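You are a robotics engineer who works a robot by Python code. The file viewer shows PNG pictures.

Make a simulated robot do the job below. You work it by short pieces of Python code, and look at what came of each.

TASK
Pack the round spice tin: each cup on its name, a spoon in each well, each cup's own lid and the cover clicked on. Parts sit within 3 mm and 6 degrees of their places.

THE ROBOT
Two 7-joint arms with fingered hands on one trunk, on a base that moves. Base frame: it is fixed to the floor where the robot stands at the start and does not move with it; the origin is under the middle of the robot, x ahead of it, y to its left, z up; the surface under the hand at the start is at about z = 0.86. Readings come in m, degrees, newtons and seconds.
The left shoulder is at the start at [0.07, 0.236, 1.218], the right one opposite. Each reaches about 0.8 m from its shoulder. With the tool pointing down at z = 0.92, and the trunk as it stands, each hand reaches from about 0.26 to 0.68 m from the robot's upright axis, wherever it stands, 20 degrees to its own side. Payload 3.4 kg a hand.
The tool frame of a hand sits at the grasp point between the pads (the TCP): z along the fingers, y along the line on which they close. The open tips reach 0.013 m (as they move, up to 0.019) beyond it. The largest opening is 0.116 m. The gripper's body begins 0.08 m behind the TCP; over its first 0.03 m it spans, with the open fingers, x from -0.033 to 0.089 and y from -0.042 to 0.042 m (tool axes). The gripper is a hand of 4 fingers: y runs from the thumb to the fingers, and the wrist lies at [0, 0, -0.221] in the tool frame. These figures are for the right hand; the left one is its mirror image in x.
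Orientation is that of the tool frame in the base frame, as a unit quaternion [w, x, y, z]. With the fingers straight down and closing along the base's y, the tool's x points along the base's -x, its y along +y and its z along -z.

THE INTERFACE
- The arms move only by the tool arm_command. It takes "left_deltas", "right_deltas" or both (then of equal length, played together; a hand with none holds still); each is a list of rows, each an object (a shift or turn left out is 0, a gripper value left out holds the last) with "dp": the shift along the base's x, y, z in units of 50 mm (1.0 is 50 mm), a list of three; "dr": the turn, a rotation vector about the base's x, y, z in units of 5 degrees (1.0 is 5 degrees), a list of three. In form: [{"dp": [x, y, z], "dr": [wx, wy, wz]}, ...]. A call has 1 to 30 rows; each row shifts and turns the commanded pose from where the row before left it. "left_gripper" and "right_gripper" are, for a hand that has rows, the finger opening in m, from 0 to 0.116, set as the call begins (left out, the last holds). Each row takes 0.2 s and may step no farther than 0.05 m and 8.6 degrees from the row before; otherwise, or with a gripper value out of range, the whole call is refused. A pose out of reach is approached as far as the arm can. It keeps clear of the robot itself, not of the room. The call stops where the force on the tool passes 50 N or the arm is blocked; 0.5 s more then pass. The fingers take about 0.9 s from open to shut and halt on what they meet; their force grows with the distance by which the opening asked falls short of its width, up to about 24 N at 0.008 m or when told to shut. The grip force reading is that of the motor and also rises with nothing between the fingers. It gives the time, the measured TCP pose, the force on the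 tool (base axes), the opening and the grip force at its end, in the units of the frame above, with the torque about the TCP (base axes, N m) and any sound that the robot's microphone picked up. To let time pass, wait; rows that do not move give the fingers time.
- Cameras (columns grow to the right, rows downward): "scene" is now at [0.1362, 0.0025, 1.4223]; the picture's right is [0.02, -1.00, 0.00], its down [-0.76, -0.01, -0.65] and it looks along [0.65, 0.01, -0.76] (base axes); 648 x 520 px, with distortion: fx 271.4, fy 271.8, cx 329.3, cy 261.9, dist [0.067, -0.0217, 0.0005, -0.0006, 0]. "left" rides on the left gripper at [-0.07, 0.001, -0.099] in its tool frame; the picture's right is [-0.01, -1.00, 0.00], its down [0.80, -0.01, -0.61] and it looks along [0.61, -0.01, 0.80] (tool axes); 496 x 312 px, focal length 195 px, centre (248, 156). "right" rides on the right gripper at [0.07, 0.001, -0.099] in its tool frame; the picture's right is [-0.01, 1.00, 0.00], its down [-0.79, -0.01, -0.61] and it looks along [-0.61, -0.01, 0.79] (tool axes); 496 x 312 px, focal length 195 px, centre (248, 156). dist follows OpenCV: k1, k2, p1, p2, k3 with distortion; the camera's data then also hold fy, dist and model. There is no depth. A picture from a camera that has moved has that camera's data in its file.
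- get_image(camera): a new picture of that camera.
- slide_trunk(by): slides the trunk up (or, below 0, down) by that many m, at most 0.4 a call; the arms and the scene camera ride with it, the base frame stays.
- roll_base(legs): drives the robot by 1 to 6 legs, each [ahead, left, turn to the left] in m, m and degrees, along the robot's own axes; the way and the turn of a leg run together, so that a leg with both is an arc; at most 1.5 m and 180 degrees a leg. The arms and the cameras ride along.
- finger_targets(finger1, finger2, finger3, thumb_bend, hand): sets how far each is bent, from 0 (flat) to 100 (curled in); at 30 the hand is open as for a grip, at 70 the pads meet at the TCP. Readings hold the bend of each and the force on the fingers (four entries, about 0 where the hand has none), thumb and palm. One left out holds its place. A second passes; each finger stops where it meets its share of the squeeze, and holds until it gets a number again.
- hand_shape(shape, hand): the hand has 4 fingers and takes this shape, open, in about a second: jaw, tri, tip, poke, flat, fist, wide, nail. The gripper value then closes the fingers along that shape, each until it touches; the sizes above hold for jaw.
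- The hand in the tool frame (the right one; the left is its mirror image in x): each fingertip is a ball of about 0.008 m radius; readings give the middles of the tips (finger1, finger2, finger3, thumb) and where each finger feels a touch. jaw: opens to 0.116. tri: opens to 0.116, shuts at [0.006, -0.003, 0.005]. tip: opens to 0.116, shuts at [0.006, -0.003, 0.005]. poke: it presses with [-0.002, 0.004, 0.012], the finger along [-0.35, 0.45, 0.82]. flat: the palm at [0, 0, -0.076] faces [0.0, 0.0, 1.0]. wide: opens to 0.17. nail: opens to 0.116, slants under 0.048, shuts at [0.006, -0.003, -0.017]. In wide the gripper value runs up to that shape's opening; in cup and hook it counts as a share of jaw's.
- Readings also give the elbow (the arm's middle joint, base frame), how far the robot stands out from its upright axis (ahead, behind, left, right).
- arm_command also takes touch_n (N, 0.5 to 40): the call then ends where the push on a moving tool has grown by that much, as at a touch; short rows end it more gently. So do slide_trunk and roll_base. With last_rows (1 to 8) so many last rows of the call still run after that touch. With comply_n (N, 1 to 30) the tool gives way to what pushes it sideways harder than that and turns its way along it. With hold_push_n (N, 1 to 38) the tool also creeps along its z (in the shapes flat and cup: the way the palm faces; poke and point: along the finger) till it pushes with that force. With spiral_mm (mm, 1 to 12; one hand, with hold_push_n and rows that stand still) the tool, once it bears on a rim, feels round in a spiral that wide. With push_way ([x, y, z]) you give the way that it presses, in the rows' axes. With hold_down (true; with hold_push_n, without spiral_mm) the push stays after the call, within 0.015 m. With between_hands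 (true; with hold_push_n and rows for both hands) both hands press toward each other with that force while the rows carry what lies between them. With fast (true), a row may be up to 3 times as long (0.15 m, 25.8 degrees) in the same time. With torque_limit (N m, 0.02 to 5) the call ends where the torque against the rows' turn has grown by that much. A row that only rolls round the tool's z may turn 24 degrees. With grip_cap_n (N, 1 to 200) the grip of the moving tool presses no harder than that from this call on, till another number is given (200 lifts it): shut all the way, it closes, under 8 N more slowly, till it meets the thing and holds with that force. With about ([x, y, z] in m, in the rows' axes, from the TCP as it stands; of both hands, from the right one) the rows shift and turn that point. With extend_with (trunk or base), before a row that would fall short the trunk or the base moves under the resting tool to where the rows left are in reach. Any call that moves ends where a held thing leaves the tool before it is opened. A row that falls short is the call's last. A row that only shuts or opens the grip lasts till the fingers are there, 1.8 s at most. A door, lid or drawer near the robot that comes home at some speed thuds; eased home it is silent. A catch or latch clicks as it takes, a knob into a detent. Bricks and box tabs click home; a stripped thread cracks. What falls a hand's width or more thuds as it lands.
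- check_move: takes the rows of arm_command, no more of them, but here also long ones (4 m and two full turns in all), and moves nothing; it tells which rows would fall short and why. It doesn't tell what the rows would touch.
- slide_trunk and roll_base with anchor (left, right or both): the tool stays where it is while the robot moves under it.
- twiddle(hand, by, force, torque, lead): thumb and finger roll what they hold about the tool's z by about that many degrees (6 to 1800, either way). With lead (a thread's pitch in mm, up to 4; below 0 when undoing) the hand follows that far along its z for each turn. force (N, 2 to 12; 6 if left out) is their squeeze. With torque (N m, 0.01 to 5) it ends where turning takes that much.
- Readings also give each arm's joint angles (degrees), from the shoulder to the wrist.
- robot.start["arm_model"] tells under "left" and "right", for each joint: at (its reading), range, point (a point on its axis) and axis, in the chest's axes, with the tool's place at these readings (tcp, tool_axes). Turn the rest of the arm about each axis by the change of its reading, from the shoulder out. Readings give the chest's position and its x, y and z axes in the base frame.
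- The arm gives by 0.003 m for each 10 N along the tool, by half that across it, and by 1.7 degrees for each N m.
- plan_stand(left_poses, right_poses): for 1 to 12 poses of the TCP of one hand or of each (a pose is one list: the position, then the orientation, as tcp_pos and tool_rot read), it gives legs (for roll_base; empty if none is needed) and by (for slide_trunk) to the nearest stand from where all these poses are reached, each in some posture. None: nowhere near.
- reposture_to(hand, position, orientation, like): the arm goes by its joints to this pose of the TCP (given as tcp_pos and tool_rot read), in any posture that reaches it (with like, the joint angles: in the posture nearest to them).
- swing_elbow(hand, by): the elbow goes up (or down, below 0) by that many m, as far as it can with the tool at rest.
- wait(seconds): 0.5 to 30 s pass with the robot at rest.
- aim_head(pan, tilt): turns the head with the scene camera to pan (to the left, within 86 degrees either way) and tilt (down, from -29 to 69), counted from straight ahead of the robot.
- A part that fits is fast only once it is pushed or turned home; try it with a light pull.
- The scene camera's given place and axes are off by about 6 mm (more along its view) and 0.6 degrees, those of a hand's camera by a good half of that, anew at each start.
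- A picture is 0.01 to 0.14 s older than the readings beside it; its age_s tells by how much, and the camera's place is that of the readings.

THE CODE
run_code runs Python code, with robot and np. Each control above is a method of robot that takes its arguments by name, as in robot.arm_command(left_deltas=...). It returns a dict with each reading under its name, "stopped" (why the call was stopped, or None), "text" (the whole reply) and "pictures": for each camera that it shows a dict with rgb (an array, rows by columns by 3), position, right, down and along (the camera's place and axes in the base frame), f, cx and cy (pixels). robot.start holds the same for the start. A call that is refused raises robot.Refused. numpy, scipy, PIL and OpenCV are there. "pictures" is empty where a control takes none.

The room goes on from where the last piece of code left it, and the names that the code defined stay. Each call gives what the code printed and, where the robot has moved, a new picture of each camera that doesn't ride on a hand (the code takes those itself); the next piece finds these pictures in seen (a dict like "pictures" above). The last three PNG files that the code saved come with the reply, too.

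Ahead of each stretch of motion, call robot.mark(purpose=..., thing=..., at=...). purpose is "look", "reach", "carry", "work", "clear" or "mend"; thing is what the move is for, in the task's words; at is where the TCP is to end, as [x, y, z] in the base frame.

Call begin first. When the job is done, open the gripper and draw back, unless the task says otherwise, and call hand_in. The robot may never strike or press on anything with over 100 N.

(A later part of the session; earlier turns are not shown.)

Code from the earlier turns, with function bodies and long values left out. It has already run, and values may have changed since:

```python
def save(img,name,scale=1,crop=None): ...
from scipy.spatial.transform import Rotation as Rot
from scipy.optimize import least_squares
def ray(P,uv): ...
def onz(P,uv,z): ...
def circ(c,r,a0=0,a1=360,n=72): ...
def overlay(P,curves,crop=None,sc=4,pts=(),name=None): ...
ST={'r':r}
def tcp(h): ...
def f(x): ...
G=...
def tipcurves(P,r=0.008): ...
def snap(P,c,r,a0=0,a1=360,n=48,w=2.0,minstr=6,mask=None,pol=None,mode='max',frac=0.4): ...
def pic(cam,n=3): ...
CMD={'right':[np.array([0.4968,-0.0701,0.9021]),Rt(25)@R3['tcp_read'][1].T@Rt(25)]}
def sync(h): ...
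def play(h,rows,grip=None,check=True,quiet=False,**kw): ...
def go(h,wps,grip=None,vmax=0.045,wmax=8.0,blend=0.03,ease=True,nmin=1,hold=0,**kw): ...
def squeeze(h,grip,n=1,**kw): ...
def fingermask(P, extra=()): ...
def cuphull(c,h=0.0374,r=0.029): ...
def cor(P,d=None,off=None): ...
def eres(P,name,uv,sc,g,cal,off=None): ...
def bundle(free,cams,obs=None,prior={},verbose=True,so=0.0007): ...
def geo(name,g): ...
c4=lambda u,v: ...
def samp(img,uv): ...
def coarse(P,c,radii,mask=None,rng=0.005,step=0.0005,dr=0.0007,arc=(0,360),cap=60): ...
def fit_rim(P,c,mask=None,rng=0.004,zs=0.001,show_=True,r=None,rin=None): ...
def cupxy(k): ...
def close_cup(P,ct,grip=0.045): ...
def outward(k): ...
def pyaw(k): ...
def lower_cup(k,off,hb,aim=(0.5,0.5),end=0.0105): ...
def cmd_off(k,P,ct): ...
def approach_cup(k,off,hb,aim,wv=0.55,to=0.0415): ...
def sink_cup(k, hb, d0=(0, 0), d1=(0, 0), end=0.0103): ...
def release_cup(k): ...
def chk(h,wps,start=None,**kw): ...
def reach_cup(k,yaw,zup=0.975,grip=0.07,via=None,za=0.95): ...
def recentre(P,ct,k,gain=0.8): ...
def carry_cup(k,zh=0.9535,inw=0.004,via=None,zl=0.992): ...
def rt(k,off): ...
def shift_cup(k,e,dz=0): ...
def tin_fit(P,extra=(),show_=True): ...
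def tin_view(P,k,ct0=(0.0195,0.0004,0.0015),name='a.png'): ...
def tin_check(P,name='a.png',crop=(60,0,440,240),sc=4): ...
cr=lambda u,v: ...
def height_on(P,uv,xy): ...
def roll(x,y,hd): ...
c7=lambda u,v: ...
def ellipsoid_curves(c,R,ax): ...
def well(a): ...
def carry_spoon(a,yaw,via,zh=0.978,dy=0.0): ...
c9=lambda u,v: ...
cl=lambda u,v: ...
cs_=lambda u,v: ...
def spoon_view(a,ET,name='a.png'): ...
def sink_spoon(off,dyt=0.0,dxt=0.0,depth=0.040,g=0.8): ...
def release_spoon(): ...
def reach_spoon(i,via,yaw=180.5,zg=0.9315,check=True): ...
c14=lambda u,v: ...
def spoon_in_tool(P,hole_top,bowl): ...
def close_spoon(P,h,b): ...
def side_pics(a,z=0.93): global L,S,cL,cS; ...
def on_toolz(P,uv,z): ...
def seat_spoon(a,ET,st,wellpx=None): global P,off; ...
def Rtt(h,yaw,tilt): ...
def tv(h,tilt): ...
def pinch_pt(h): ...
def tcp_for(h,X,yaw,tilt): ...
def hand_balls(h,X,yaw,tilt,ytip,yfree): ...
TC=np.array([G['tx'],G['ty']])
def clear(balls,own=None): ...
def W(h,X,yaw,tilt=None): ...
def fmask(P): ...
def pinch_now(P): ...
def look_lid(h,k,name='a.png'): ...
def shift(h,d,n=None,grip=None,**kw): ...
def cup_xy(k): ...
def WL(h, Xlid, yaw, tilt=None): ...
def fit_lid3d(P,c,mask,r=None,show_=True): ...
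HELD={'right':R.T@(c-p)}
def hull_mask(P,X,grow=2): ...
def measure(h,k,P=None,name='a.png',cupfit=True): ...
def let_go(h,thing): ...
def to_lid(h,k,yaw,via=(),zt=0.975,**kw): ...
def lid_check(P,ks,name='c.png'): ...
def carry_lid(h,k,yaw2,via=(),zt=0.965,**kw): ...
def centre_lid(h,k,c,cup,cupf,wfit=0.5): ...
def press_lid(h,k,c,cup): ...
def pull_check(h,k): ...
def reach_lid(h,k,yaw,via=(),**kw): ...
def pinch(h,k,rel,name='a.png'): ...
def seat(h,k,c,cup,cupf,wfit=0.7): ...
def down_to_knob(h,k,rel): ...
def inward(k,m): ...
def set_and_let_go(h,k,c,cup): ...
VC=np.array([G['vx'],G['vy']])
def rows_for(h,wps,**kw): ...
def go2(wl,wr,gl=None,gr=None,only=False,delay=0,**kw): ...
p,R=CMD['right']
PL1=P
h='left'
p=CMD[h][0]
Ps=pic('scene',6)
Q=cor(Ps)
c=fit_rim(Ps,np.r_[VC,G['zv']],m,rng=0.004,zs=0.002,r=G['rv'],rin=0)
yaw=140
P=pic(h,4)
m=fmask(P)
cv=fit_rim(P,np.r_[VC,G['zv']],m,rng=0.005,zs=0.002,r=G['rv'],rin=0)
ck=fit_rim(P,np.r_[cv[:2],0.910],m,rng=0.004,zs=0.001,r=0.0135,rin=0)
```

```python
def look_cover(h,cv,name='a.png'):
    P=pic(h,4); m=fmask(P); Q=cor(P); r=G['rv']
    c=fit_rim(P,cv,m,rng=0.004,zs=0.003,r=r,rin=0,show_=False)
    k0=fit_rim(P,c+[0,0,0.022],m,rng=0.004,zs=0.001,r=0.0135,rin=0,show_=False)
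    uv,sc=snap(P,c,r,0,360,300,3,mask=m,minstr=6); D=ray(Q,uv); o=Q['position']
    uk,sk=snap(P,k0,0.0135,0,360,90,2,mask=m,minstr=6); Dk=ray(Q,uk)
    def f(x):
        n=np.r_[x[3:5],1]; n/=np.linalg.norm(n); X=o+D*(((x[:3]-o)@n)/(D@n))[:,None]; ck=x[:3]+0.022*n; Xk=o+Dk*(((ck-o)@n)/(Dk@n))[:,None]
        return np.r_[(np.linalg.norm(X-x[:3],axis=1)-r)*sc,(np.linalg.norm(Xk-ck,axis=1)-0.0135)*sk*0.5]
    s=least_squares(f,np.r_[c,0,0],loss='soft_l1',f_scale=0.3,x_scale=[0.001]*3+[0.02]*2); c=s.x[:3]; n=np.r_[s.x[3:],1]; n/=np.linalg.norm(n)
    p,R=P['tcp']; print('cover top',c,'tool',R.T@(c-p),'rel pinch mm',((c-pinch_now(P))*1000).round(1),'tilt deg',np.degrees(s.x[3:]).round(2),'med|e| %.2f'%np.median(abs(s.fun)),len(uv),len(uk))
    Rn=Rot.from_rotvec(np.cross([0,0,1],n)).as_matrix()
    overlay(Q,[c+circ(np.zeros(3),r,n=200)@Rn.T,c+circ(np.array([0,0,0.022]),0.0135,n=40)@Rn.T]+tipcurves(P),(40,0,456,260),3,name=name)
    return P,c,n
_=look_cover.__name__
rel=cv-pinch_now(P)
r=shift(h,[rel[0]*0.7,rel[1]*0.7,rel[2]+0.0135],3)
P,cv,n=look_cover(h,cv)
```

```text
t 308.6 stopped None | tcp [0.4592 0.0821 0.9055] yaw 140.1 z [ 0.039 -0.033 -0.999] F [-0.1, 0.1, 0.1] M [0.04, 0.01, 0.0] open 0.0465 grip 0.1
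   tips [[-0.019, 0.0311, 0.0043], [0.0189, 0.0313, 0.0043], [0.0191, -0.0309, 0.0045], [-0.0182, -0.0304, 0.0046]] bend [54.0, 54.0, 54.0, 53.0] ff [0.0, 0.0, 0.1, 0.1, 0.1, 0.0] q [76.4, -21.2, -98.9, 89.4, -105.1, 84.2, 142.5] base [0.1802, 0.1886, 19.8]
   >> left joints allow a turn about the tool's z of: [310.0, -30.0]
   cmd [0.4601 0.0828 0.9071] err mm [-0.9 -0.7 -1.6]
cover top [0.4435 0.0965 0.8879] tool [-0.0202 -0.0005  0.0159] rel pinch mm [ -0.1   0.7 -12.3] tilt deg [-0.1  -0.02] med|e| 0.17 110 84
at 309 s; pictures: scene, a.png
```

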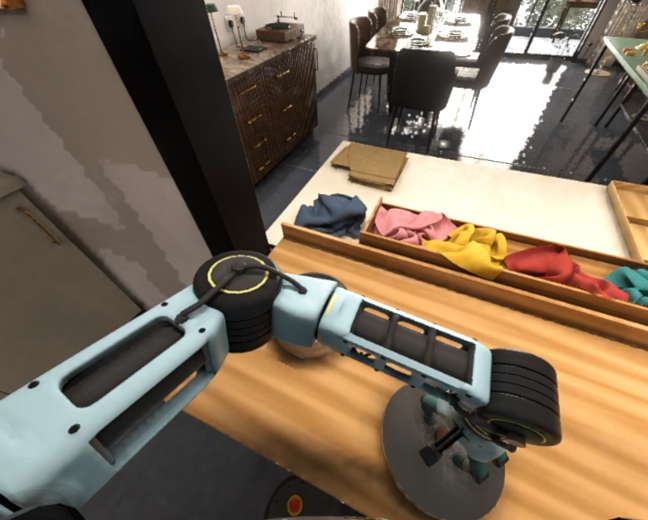

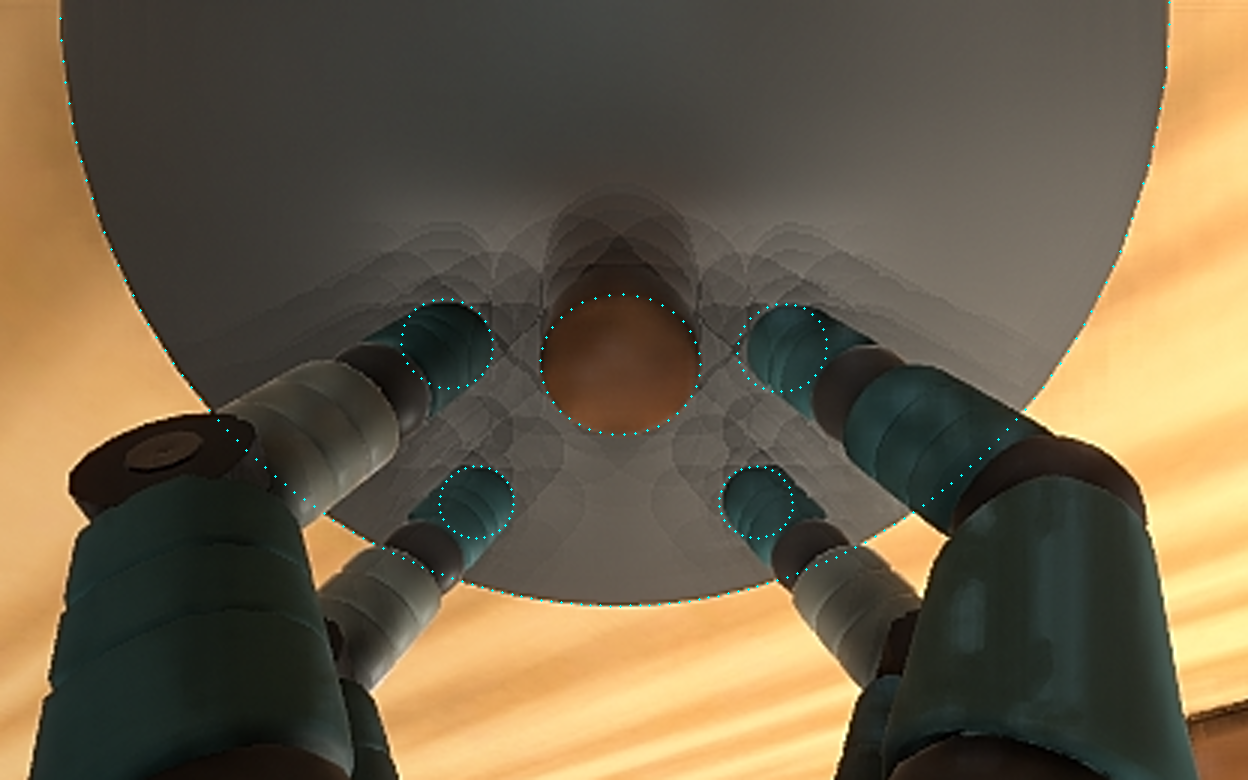

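```python
r=squeeze(h,0.0,3,grip_cap_n=22)
P,cv,n=look_cover(h,cv,'b.png')
ff=r['left_finger forces']; assert ff[0]>8 and ff[4]>8
p,R=P['tcp']; HELD[h]=R.T@(cv-p)
robot.mark(purpose='carry',thing='cover',at=list(WL(h,np.r_[TC,0.945],140,3)[0]))
p=CMD[h][0]
r=go(h,[(p+[0,0,0.03],140,tv(h,3))],vmax=0.015,hold=2)
P,cv,n=look_cover(h,tcp(h)[0]+tcp(h)[1]@HELD[h])
```

```text
t 310.7 stopped None | tcp [0.4592 0.0821 0.9054] yaw 140.1 z [ 0.039 -0.033 -0.999] F [-0.2, -0.1, 0.3] M [0.0, -0.01, -0.01] open 0.0178 grip 7.3
   tips [[-0.0186, 0.0226, 0.0043], [0.0195, 0.0091, 0.0049], [0.019, -0.0053, 0.0051], [-0.0192, -0.022, 0.0052]] bend [60.0, 70.0, 71.0, 60.0] ff [0.0, 0.1, 0.1, 0.1, 0.0, 0.1] q [76.4, -21.2, -98.9, 89.5, -105.1, 84.2, 142.5] base [0.1802, 0.1886, 19.8]
   >> left_mean force: [-0.09, -0.12, -0.02]
   >> right_mean force: [0.06, -0.1, -0.11]
   >> left joints allow a turn about the tool's z of: [310.0, -30.0]
   cmd [0.4601 0.0828 0.9071] err mm [-0.9 -0.7 -1.7]
cover top [0.4434 0.0964 0.888 ] tool [-0.0201 -0.0002  0.0158] rel pinch mm [ -0.2   0.4 -12.1] tilt deg [-0.14 -0.15] med|e| 0.18 92 66
Traceback (most recent call last):
  File "code123", line 3, in <module>
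    ff=r['left_finger forces']; assert ff[0]>8 and ff[4]>8
                                       ^^^^^^^^^^^^^^^^^^^
AssertionError
at 311 s; pictures: scene, b.png
```

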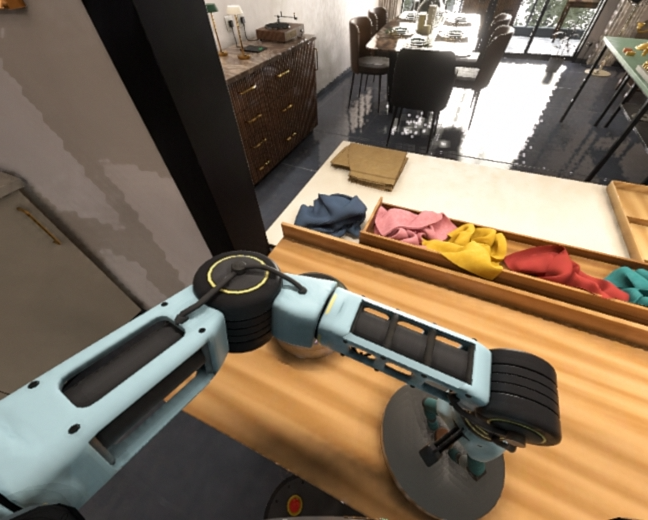

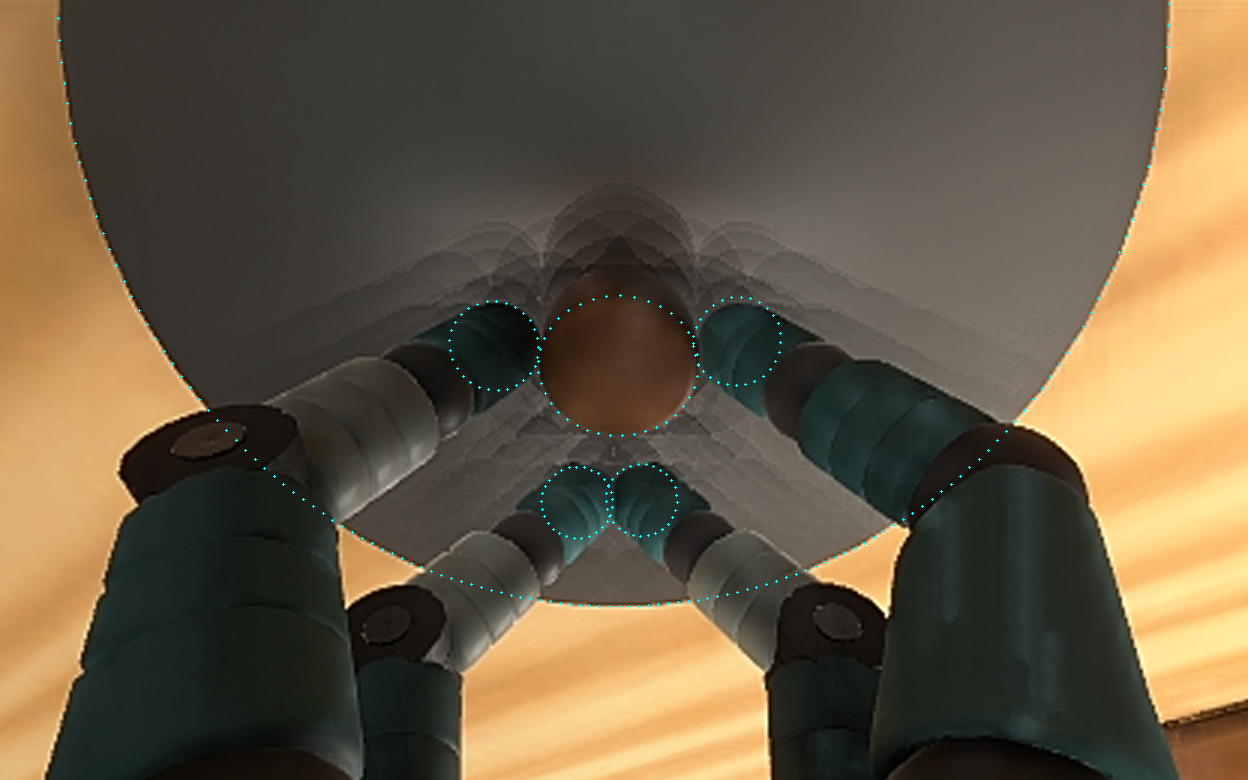

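```python
r=squeeze(h,None,4)
P,cv,n=look_cover(h,cv,'b.png')
```

```text
t 312.2 stopped None | tcp [0.4593 0.082  0.905 ] yaw 140.1 z [ 0.038 -0.035 -0.999] F [0.4, 0.2, 0.5] M [-0.07, 0.0, 0.02] open 0.0165 grip 22.3
   tips [[-0.0188, 0.0191, 0.004], [0.0192, 0.006, 0.0031], [0.0193, -0.0042, 0.0038], [-0.0195, -0.0185, 0.0034]] bend [63.0, 71.0, 72.0, 61.0] ff [18.8, 0.0, 0.1, 0.1, 18.8, 0.0] q [76.3, -21.1, -98.9, 89.5, -105.2, 84.1, 142.5] base [0.1802, 0.1886, 19.8]
   >> left_mean force: [0.05, -0.31, -0.09]
   >> left_touch: [[-0.0189, 0.0137, 0.0038], -, -, [-0.0176, -0.0142, 0.0026]]
   >> right_mean force: [0.11, 0.19, 0.21]
   >> left joints allow a turn about the tool's z of: [310.0, -30.0]
   cmd [0.4601 0.0828 0.9071] err mm [-0.8 -0.8 -2.1]
cover top [0.4436 0.0945 0.8886] tool [-0.02   -0.0002  0.0152] rel pinch mm [ -0.2   0.3 -11.6] tilt deg [-0.12 -0.18] med|e| 0.17 89 53
at 312 s; pictures: scene, b.png
```

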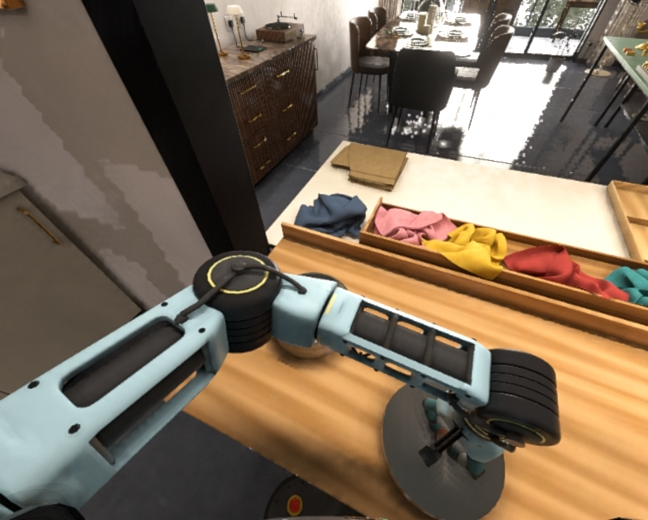

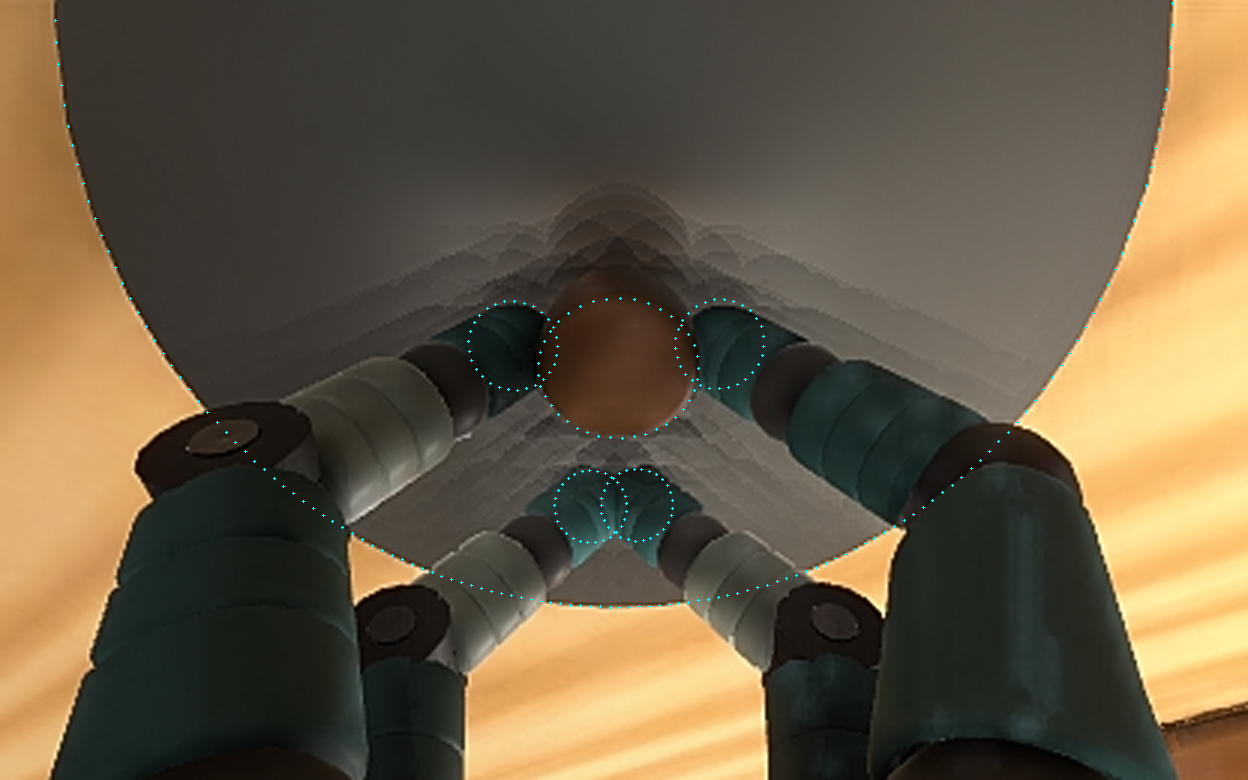

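```python
p,R=P['tcp']; HELD[h]=R.T@(cv-p); TL=TC+[-0.0027,0.0010]
robot.mark(purpose='carry',thing='cover',at=list(WL(h,np.r_[TL,0.945],140,3)[0]))
here=CMD[h][0]+CMD[h][1]@HELD[h]
wps=[WL(h,np.r_[here[:2],0.95],140,3),WL(h,[0.475,0.16,0.995],140,3),WL(h,np.r_[TL,0.995],140,3),WL(h,np.r_[TL,0.972],140,3)]
r=go(h,wps,vmax=0.028,blend=0.03,hold=3)
P,cv,n=look_cover(h,tcp(h)[0]+tcp(h)[1]@HELD[h])
Ps=pic('scene',6); save(Ps['rgb'],'b.png',8,(250,240,380,375))
```

```text
t 316.1 stopped None | tcp [0.5983 0.3741 0.9878] yaw 140.0 z [ 0.041 -0.034 -0.999] F [-0.3, -0.4, -1.3] M [-0.03, -0.01, 0.01] open 0.0166 grip 21.6
   tips [[-0.0188, 0.0191, 0.004], [0.0192, 0.006, 0.0031], [0.0193, -0.0042, 0.0038], [-0.0195, -0.0185, 0.0034]] bend [63.0, 71.0, 72.0, 61.0] ff [18.9, 0.0, 0.0, 0.0, 19.0, 0.0] q [83.0, 25.0, -83.0, 97.8, -96.4, 91.7, 102.3] base [0.1802, 0.1886, 19.8]
   >> left_mean force: [0.45, 0.41, -2.26]
   >> left_touch: [[-0.0192, 0.0139, 0.0041], -, -, [-0.0181, -0.0138, 0.003]]
   >> right_mean force: [-0.06, -0.07, 0.14]
   >> left joints allow a turn about the tool's z of: [270.0, -70.0]
   cmd [0.5961 0.3727 0.9882] err mm [ 2.2  1.4 -0.4]
cover top [0.5826 0.3872 0.9724] tool [-0.0202 -0.0003  0.0154] rel pinch mm [ -0.2   0.6 -11.7] tilt deg [-0.72 -0.72] med|e| 0.14 86 48
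at 316 s; pictures: scene, a.png, b.png
```

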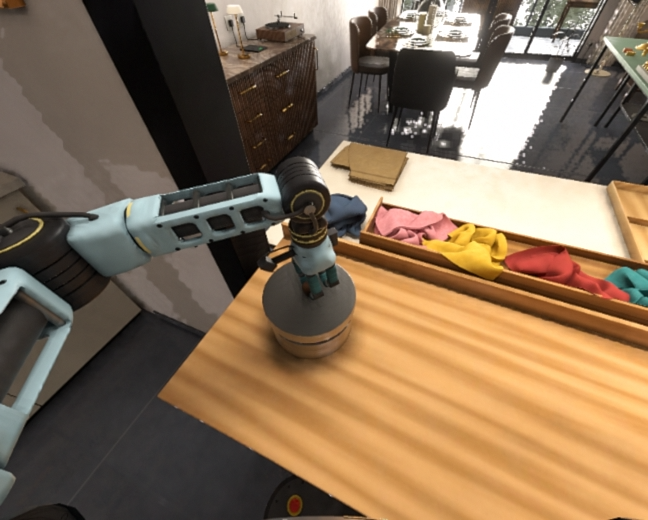

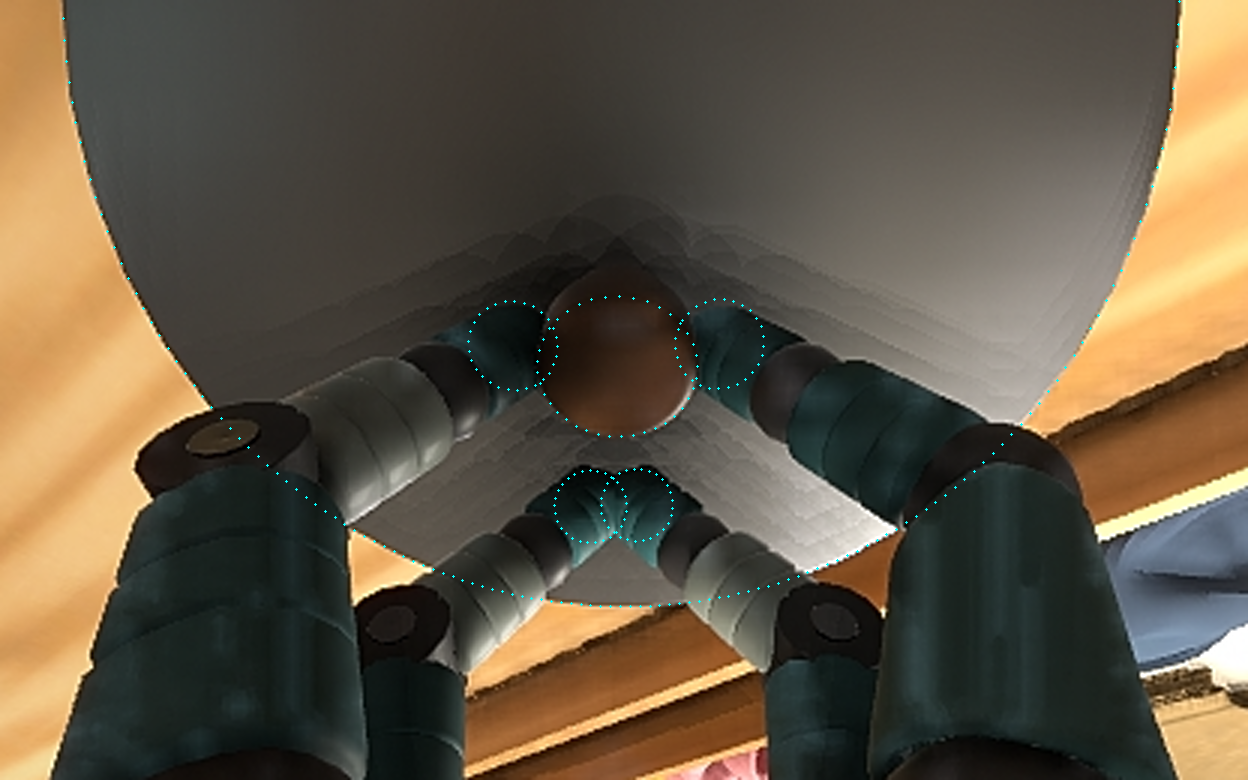

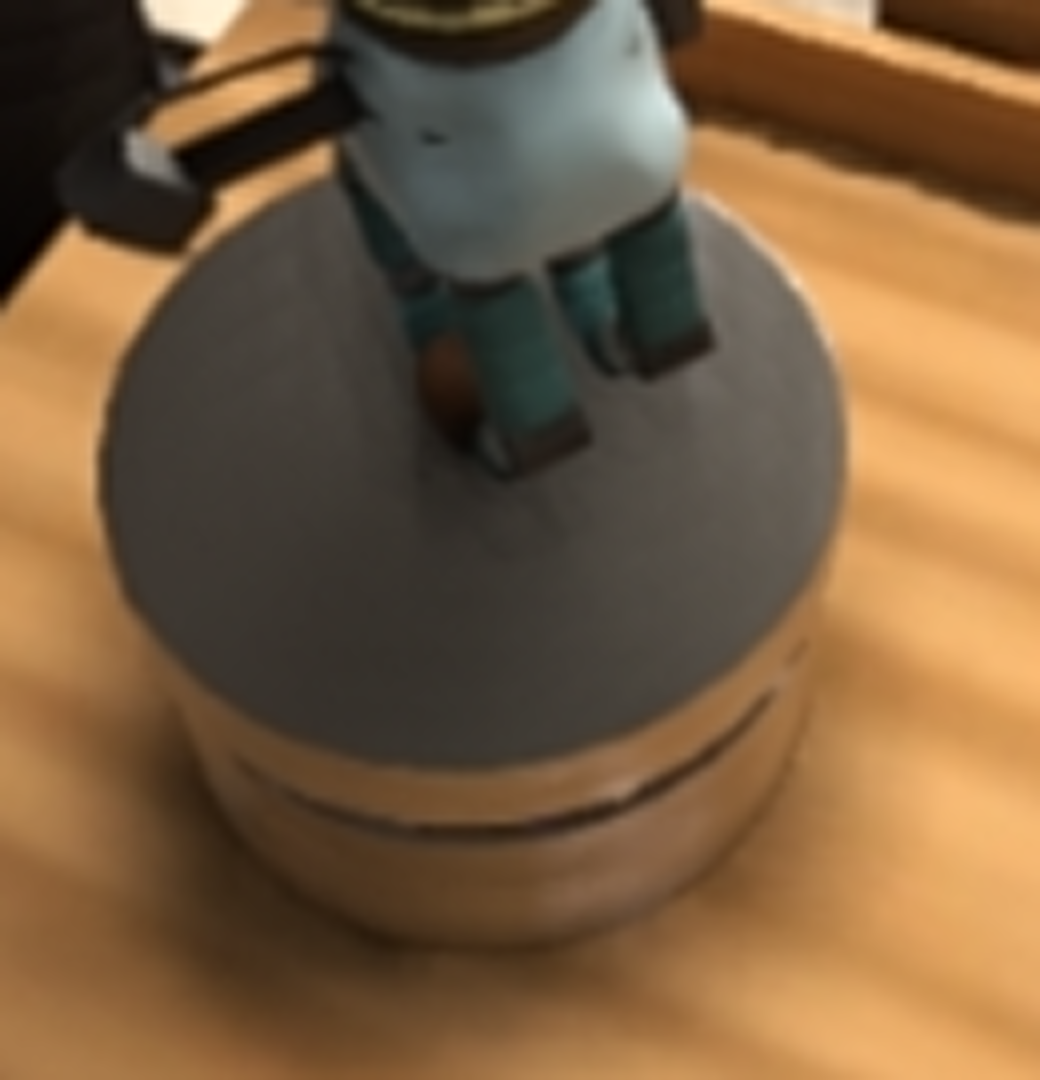

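```python
def scene_rel(Ps,cv,n,name='b.png',rim=True):
    Q=cor(Ps); az=np.degrees(np.arctan2(*(Q['position'][:2]-TC)[::-1])); r=G['rv']
    # tin: foot and near rim
    items=[(np.r_[TC,G['zt']],G['rr'],{'arc':(az-60,az+60),'n':60,'minstr':3,'pol':None})]
    uvb,scb=snap(Ps,np.r_[TC,G['zt']],G['rr'],az-65,az+65,70,2.0,minstr=3)
    Xb=onz(Q,uvb,G['zt'])[:,:2]
    sb=least_squares(lambda x:(np.linalg.norm(Xb-x,axis=1)-G['rr'])*scb,TC,loss='soft_l1',f_scale=0.2,x_scale=0.001); print('tin foot',sb.x,len(uvb),'med %.2f'%np.median(abs(sb.fun)))
    c=np.array(cv)+[0.002,-0.001,0]; o=Q['position']; p,R=tcp('left')
    H,Wd=Ps['rgb'].shape[:2]; m=hull_mask(Ps,np.array([p+R@np.array([x,y,z]) for x in(-0.04,0.04) for y in(-0.05,0.05) for z in(-0.03,-0.25)]),1)|hull_mask(Ps,np.array([p+R@np.array([x,y,z]) for x in(-0.095,0.0) for y in(-0.025,0.025) for z in(-0.08,-0.13)]),1)
    for w in (3,1.5):
        uv,sc=snap(Ps,c,r,0,360,200,w,mask=m,minstr=6); D=ray(Q,uv)
        def f(x):
            X=o+D*(((x[:3]-o)@n)/(D@n))[:,None]; return np.r_[(np.linalg.norm(X-x[:3],axis=1)-r)*sc,(x[2]-cv[2])/0.0007*1.0]
        s=least_squares(f,c,loss='soft_l1',f_scale=0.3,x_scale=0.001); c=s.x
    print('cover top in scene',c,len(uv),'med %.2f'%np.median(abs(s.fun)))
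    Rn=Rot.from_rotvec(np.cross([0,0,1],n)).as_matrix()
    overlay(Q,[c+circ(np.zeros(3),r,n=120)@Rn.T,c+circ(np.array([0,0,-0.025]),r,az-80,az+80,40)@Rn.T,circ(np.r_[sb.x,G['zt']],G['rr'],az-80,az+80,40),circ(np.r_[sb.x,G['zr']],G['rr'],az-80,az+80,40)],(250,250,375,370),9,name=name)
    return c,sb.x
cs,tf=scene_rel(Ps,cv,n)
# the bare tin in an earlier scene picture, for the bias of the foot edge
print(TC)
```

```text
tin foot [0.5853 0.383 ] 66 med 0.65
cover top in scene [0.586  0.3863 0.972 ] 118 med 0.14
[0.5842 0.3842]
at 316 s; pictures: b.png
```

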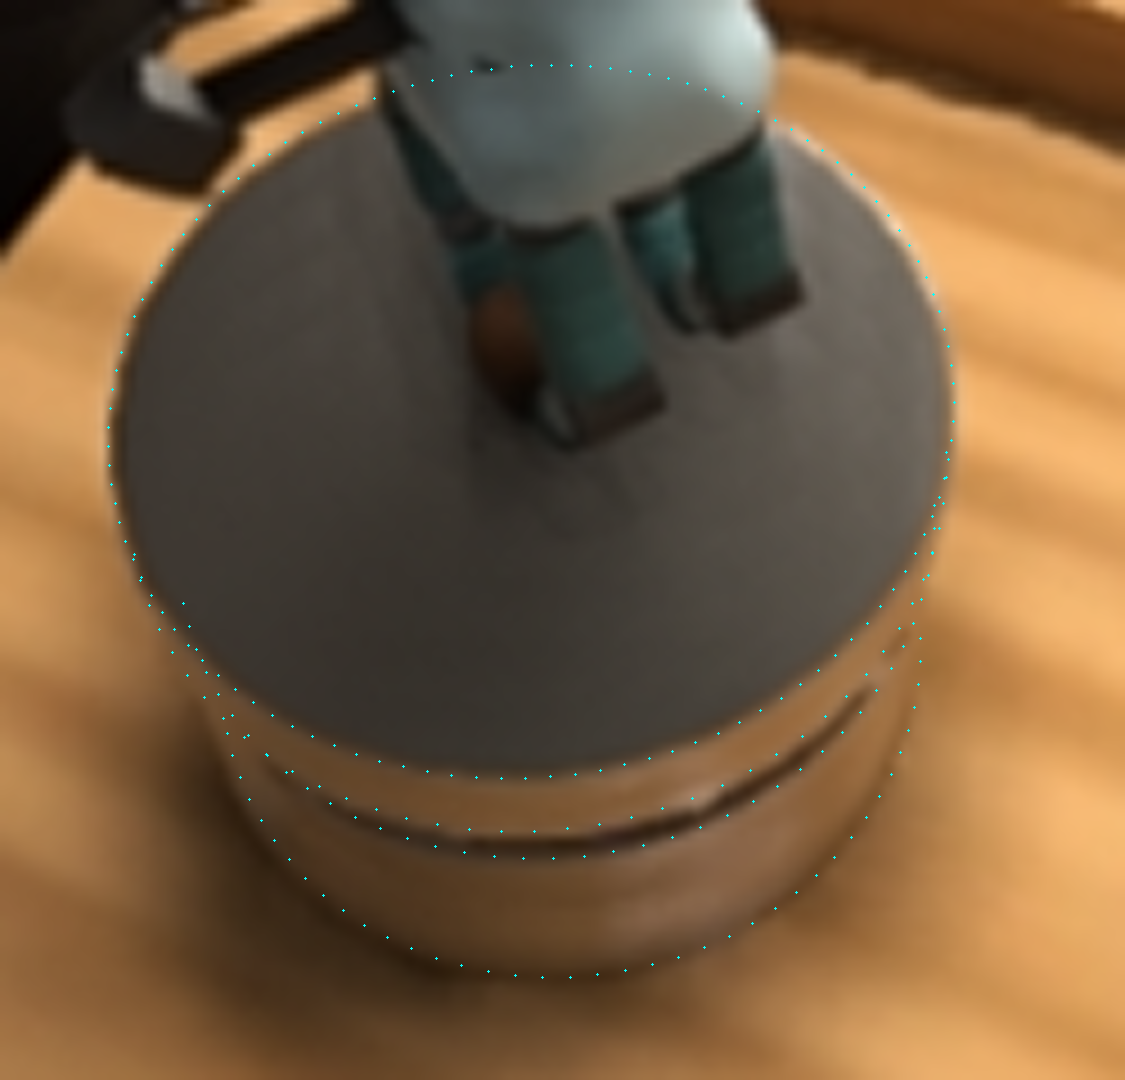

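```python
p,R=CMD[h]; Xc=p+R@HELD[h]; dR=Rot.from_rotvec(np.radians([-0.65,0.65,0])).as_matrix()
R2=dR@R; p2=Xc+[-0.0012,-0.0020,-0.0172]-R2@HELD[h]
rows=[{'dp':((p2-p)/3/0.05).tolist(),'dr':[-0.65/15,0.65/15,0]}]*3
r=play(h,rows,check=False,touch_n=4)
CMD[h][1]=R2
P,cv,n=look_cover(h,tcp(h)[0]+tcp(h)[1]@HELD[h])
Ps=pic('scene',6); cs,tf=scene_rel(Ps,cv,n); print('left cam off',(cv[:2]-TL)*1000,'scene off',(cs[:2]-TC)*1000,(cs[:2]-tf)*1000)
```

```text
resync [-0.0001  0.0005  0.0003]
t 317.4 stopped None | tcp [0.5965 0.371  0.972 ] yaw 139.9 z [ 0.035 -0.049 -0.998] F [-0.3, 0.2, -1.6] M [-0.03, -0.04, 0.0] open 0.0166 grip 21.6
   tips [[-0.0188, 0.0191, 0.004], [0.0192, 0.006, 0.0031], [0.0193, -0.0042, 0.0038], [-0.0195, -0.0185, 0.0034]] bend [63.0, 71.0, 72.0, 61.0] ff [18.9, 0.1, 0.1, 0.0, 18.9, 0.0] q [81.3, 25.1, -83.9, 97.9, -97.5, 90.0, 102.4] base [0.1802, 0.1886, 19.8]
   >> left_touch: [[-0.0194, 0.0137, 0.0031], -, -, [-0.0187, -0.0138, 0.003]]
   >> left joints allow a turn about the tool's z of: [270.0, -70.0]
   cmd [0.5949 0.3715 0.9713] err mm [ 1.6 -0.5  0.7]
cover top [0.5805 0.3835 0.9544] tool [-0.0201 -0.0004  0.0154] rel pinch mm [ -0.2   0.5 -11.7] tilt deg [-0.18 -0.19] med|e| 0.13 89 47
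tin foot [0.586  0.3852] 69 med 0.38
cover top in scene [0.5837 0.3834 0.9544] 119 med 0.12
left cam off [-1.0024 -1.6313] scene off [-0.5753 -0.7228] [-2.3029 -1.7976]
at 317 s; pictures: scene, a.png, b.png
```

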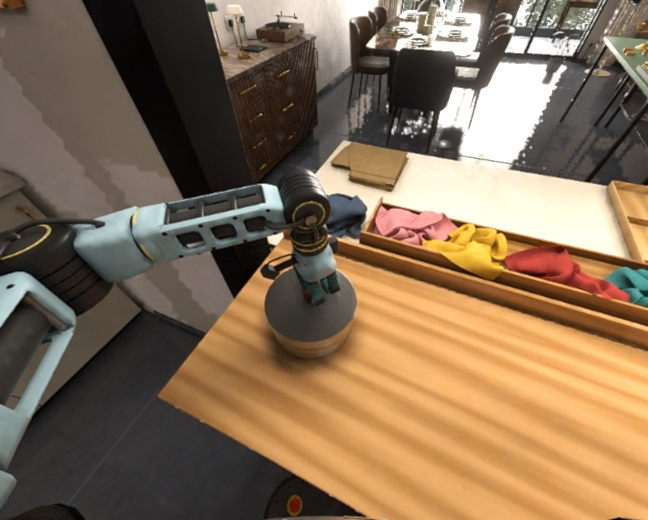

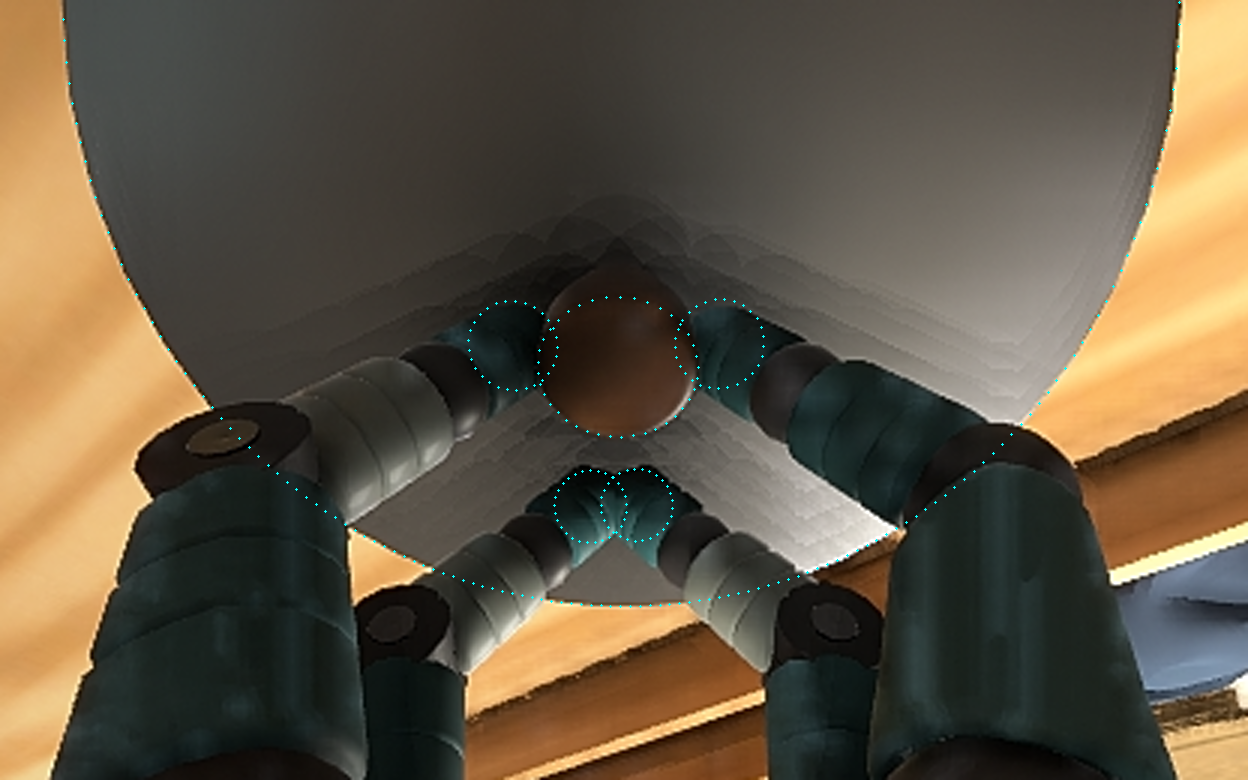

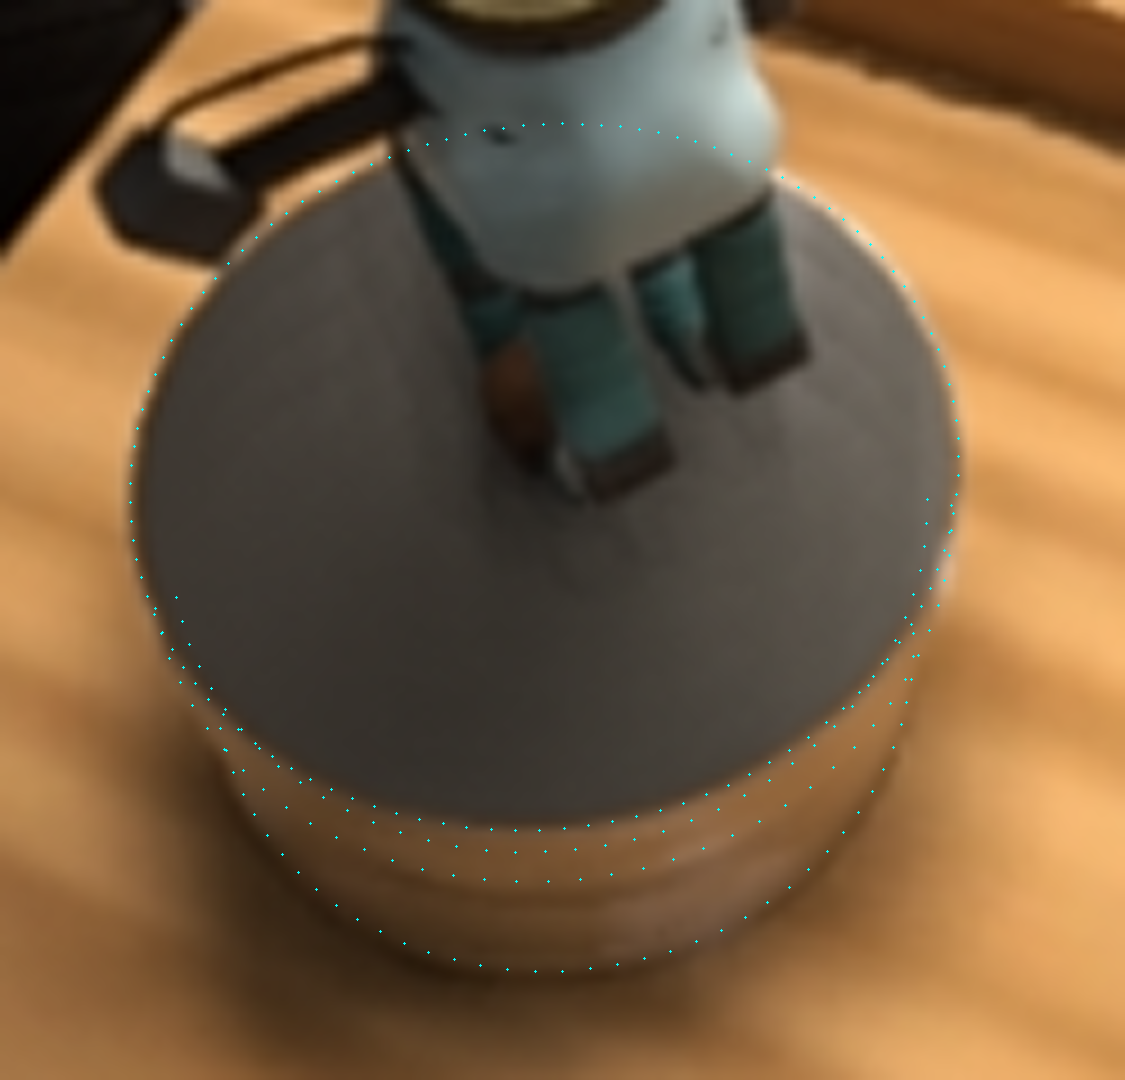

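```python
rows=[{'dp':[0.0006/0.05,0.0007/0.05,-0.001/0.05]}]+[{'dp':[0,0,-0.002/0.05]}]*9
r=play(h,rows,check=False,touch_n=6)
P,cv,n=look_cover(h,tcp(h)[0]+tcp(h)[1]@HELD[h])
Ps=pic('scene',6); cs,tf=scene_rel(Ps,cv,n); print('left cam off',(cv[:2]-TL)*1000,'scene off',(cs[:2]-TC)*1000,(cs[:2]-tf)*1000)
```

```text
resync [ 0.0001 -0.0001  0.0113]
t 319.5 stopped stopped in row 8 (left hand): the force on the tool changed by as much as was asked; the commanded pose now lies on the row's line, as far along as the tool got | tcp [0.5981 0.3728 0.9646] yaw 140.0 z [ 0.033 -0.044 -0.998] F [0.3, -1.1, 0.6] M [0.06, -0.05, 0.01] open 0.0159 grip 22.1
   tips [[-0.0194, 0.0181, 0.0039], [0.0192, 0.006, 0.0031], [0.0193, -0.0042, 0.0038], [-0.0194, -0.0197, 0.0032]] bend [64.0, 71.0, 72.0, 61.0] ff [19.4, 0.0, 0.0, 0.0, 19.3, 0.1] q [80.7, 25.1, -84.5, 97.6, -98.3, 89.4, 102.1] base [0.1802, 0.1886, 19.8]
   >> left_touch: [[-0.019, 0.013, 0.0044], -, -, [-0.0179, -0.0146, 0.0034]]
   >> left joints allow a turn about the tool's z of: [270.0, -70.0]
   >> stopped in row 8 (left hand): the force on the tool changed by as much as was asked; the commanded pose now lies on the row's line, as far along as the tool got
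   cmd [0.5957 0.372  0.9636] err mm [2.4 0.8 1. ]
cover top [0.5822 0.3859 0.9468] tool [-0.0201 -0.0011  0.0156] rel pinch mm [  0.3   1.  -11.9] tilt deg [-0.16  0.12] med|e| 0.14 90 49
tin foot [0.5855 0.3829] 70 med 0.45
cover top in scene [0.5847 0.385  0.9467] 119 med 0.14
left cam off [0.6341 0.7709] scene off [0.4241 0.8435] [-0.841  2.102]
at 319 s; pictures: scene, a.png, b.png
```

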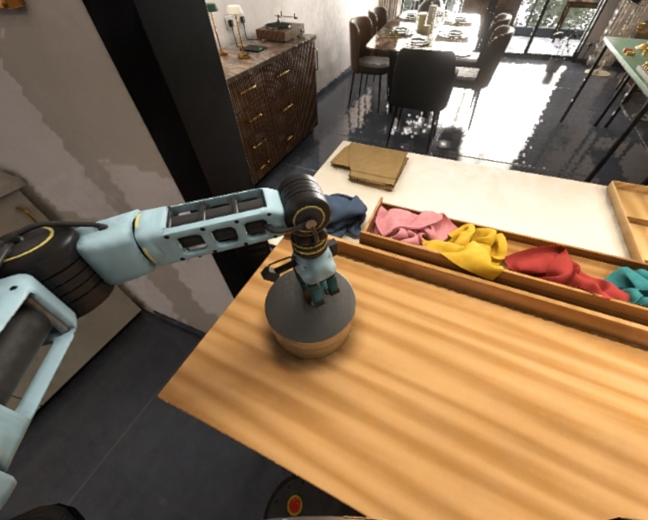

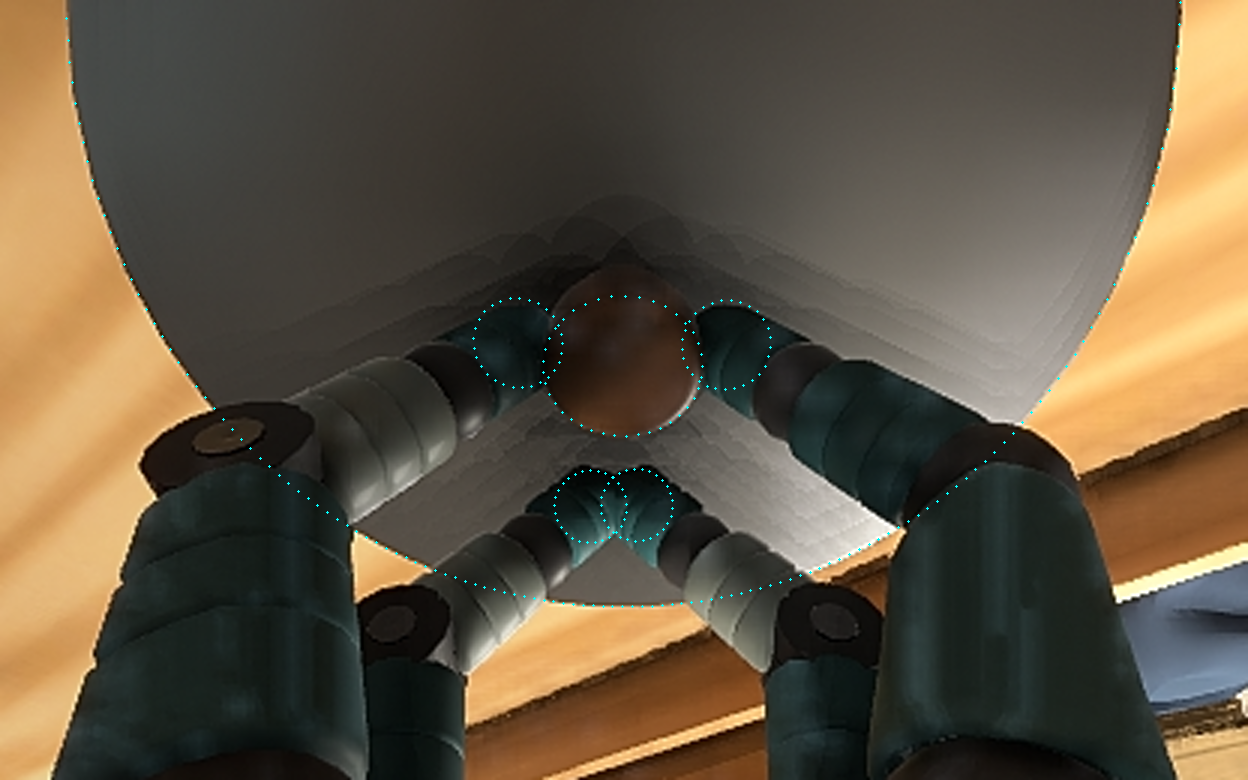

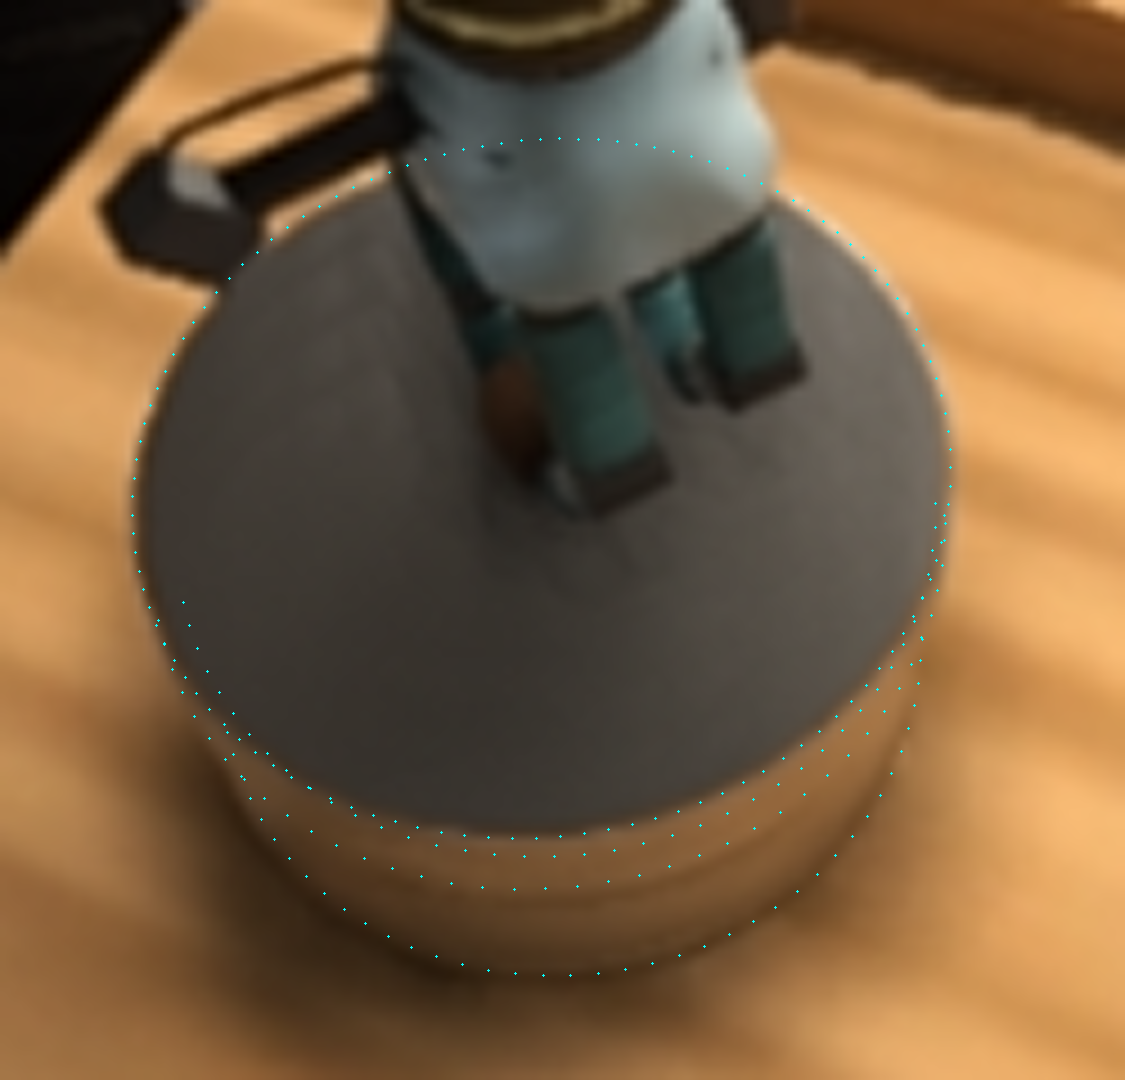

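```python
robot.mark(purpose='work',thing='cover',at=list(CMD[h][0]+[0,0,-0.003]))
rows=[{'dp':[0,0,-0.0015/0.05]}]*8
r=play(h,rows,check=False,touch_n=25)
P,cv,n=look_cover(h,tcp(h)[0]+tcp(h)[1]@HELD[h])
Ps=pic('scene',6); cs,tf=scene_rel(Ps,cv,n); print('left cam off',(cv[:2]-TL)*1000,'scene off',(cs[:2]-TC)*1000,(cs[:2]-tf)*1000)
```

```text
resync [-0.0003  0.0004  0.0002]
t 321.5 stopped None | tcp [0.5967 0.3727 0.9614] yaw 140.0 z [ 0.033 -0.038 -0.999] F [2.7, 0.3, 19.9] M [0.26, 0.26, -0.01] open 0.017 grip 22.2
   tips [[-0.0185, 0.0175, 0.0031], [0.0192, 0.006, 0.0031], [0.0193, -0.0042, 0.0038], [-0.0185, -0.0186, 0.003]] bend [64.0, 71.0, 72.0, 61.0] ff [23.4, 0.0, 0.0, 0.1, 24.9, 0.0] q [80.4, 24.9, -84.8, 97.0, -98.7, 89.2, 101.8] base [0.1802, 0.1886, 19.8]
   >> left_touch: [[-0.0192, 0.0123, 0.0029], -, -, [-0.0187, -0.0135, 0.003]]
   >> left joints allow a turn about the tool's z of: [270.0, -70.0]
   >> heard: snap
   cmd [0.5954 0.3724 0.9518] err mm [1.3 0.3 9.6]
cover top [0.5819 0.3868 0.946 ] tool [-0.0198 -0.0011  0.0137] rel pinch mm [  0.4   1.  -10.1] tilt deg [-0.2  -0.03] med|e| 0.18 92 51
tin foot [0.5859 0.3836] 70 med 0.59
cover top in scene [0.5849 0.3848 0.9459] 119 med 0.14
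left cam off [0.3511 1.683 ] scene off [0.6307 0.6308] [-1.0512  1.1666]
at 321 s; pictures: scene, a.png, b.png
```

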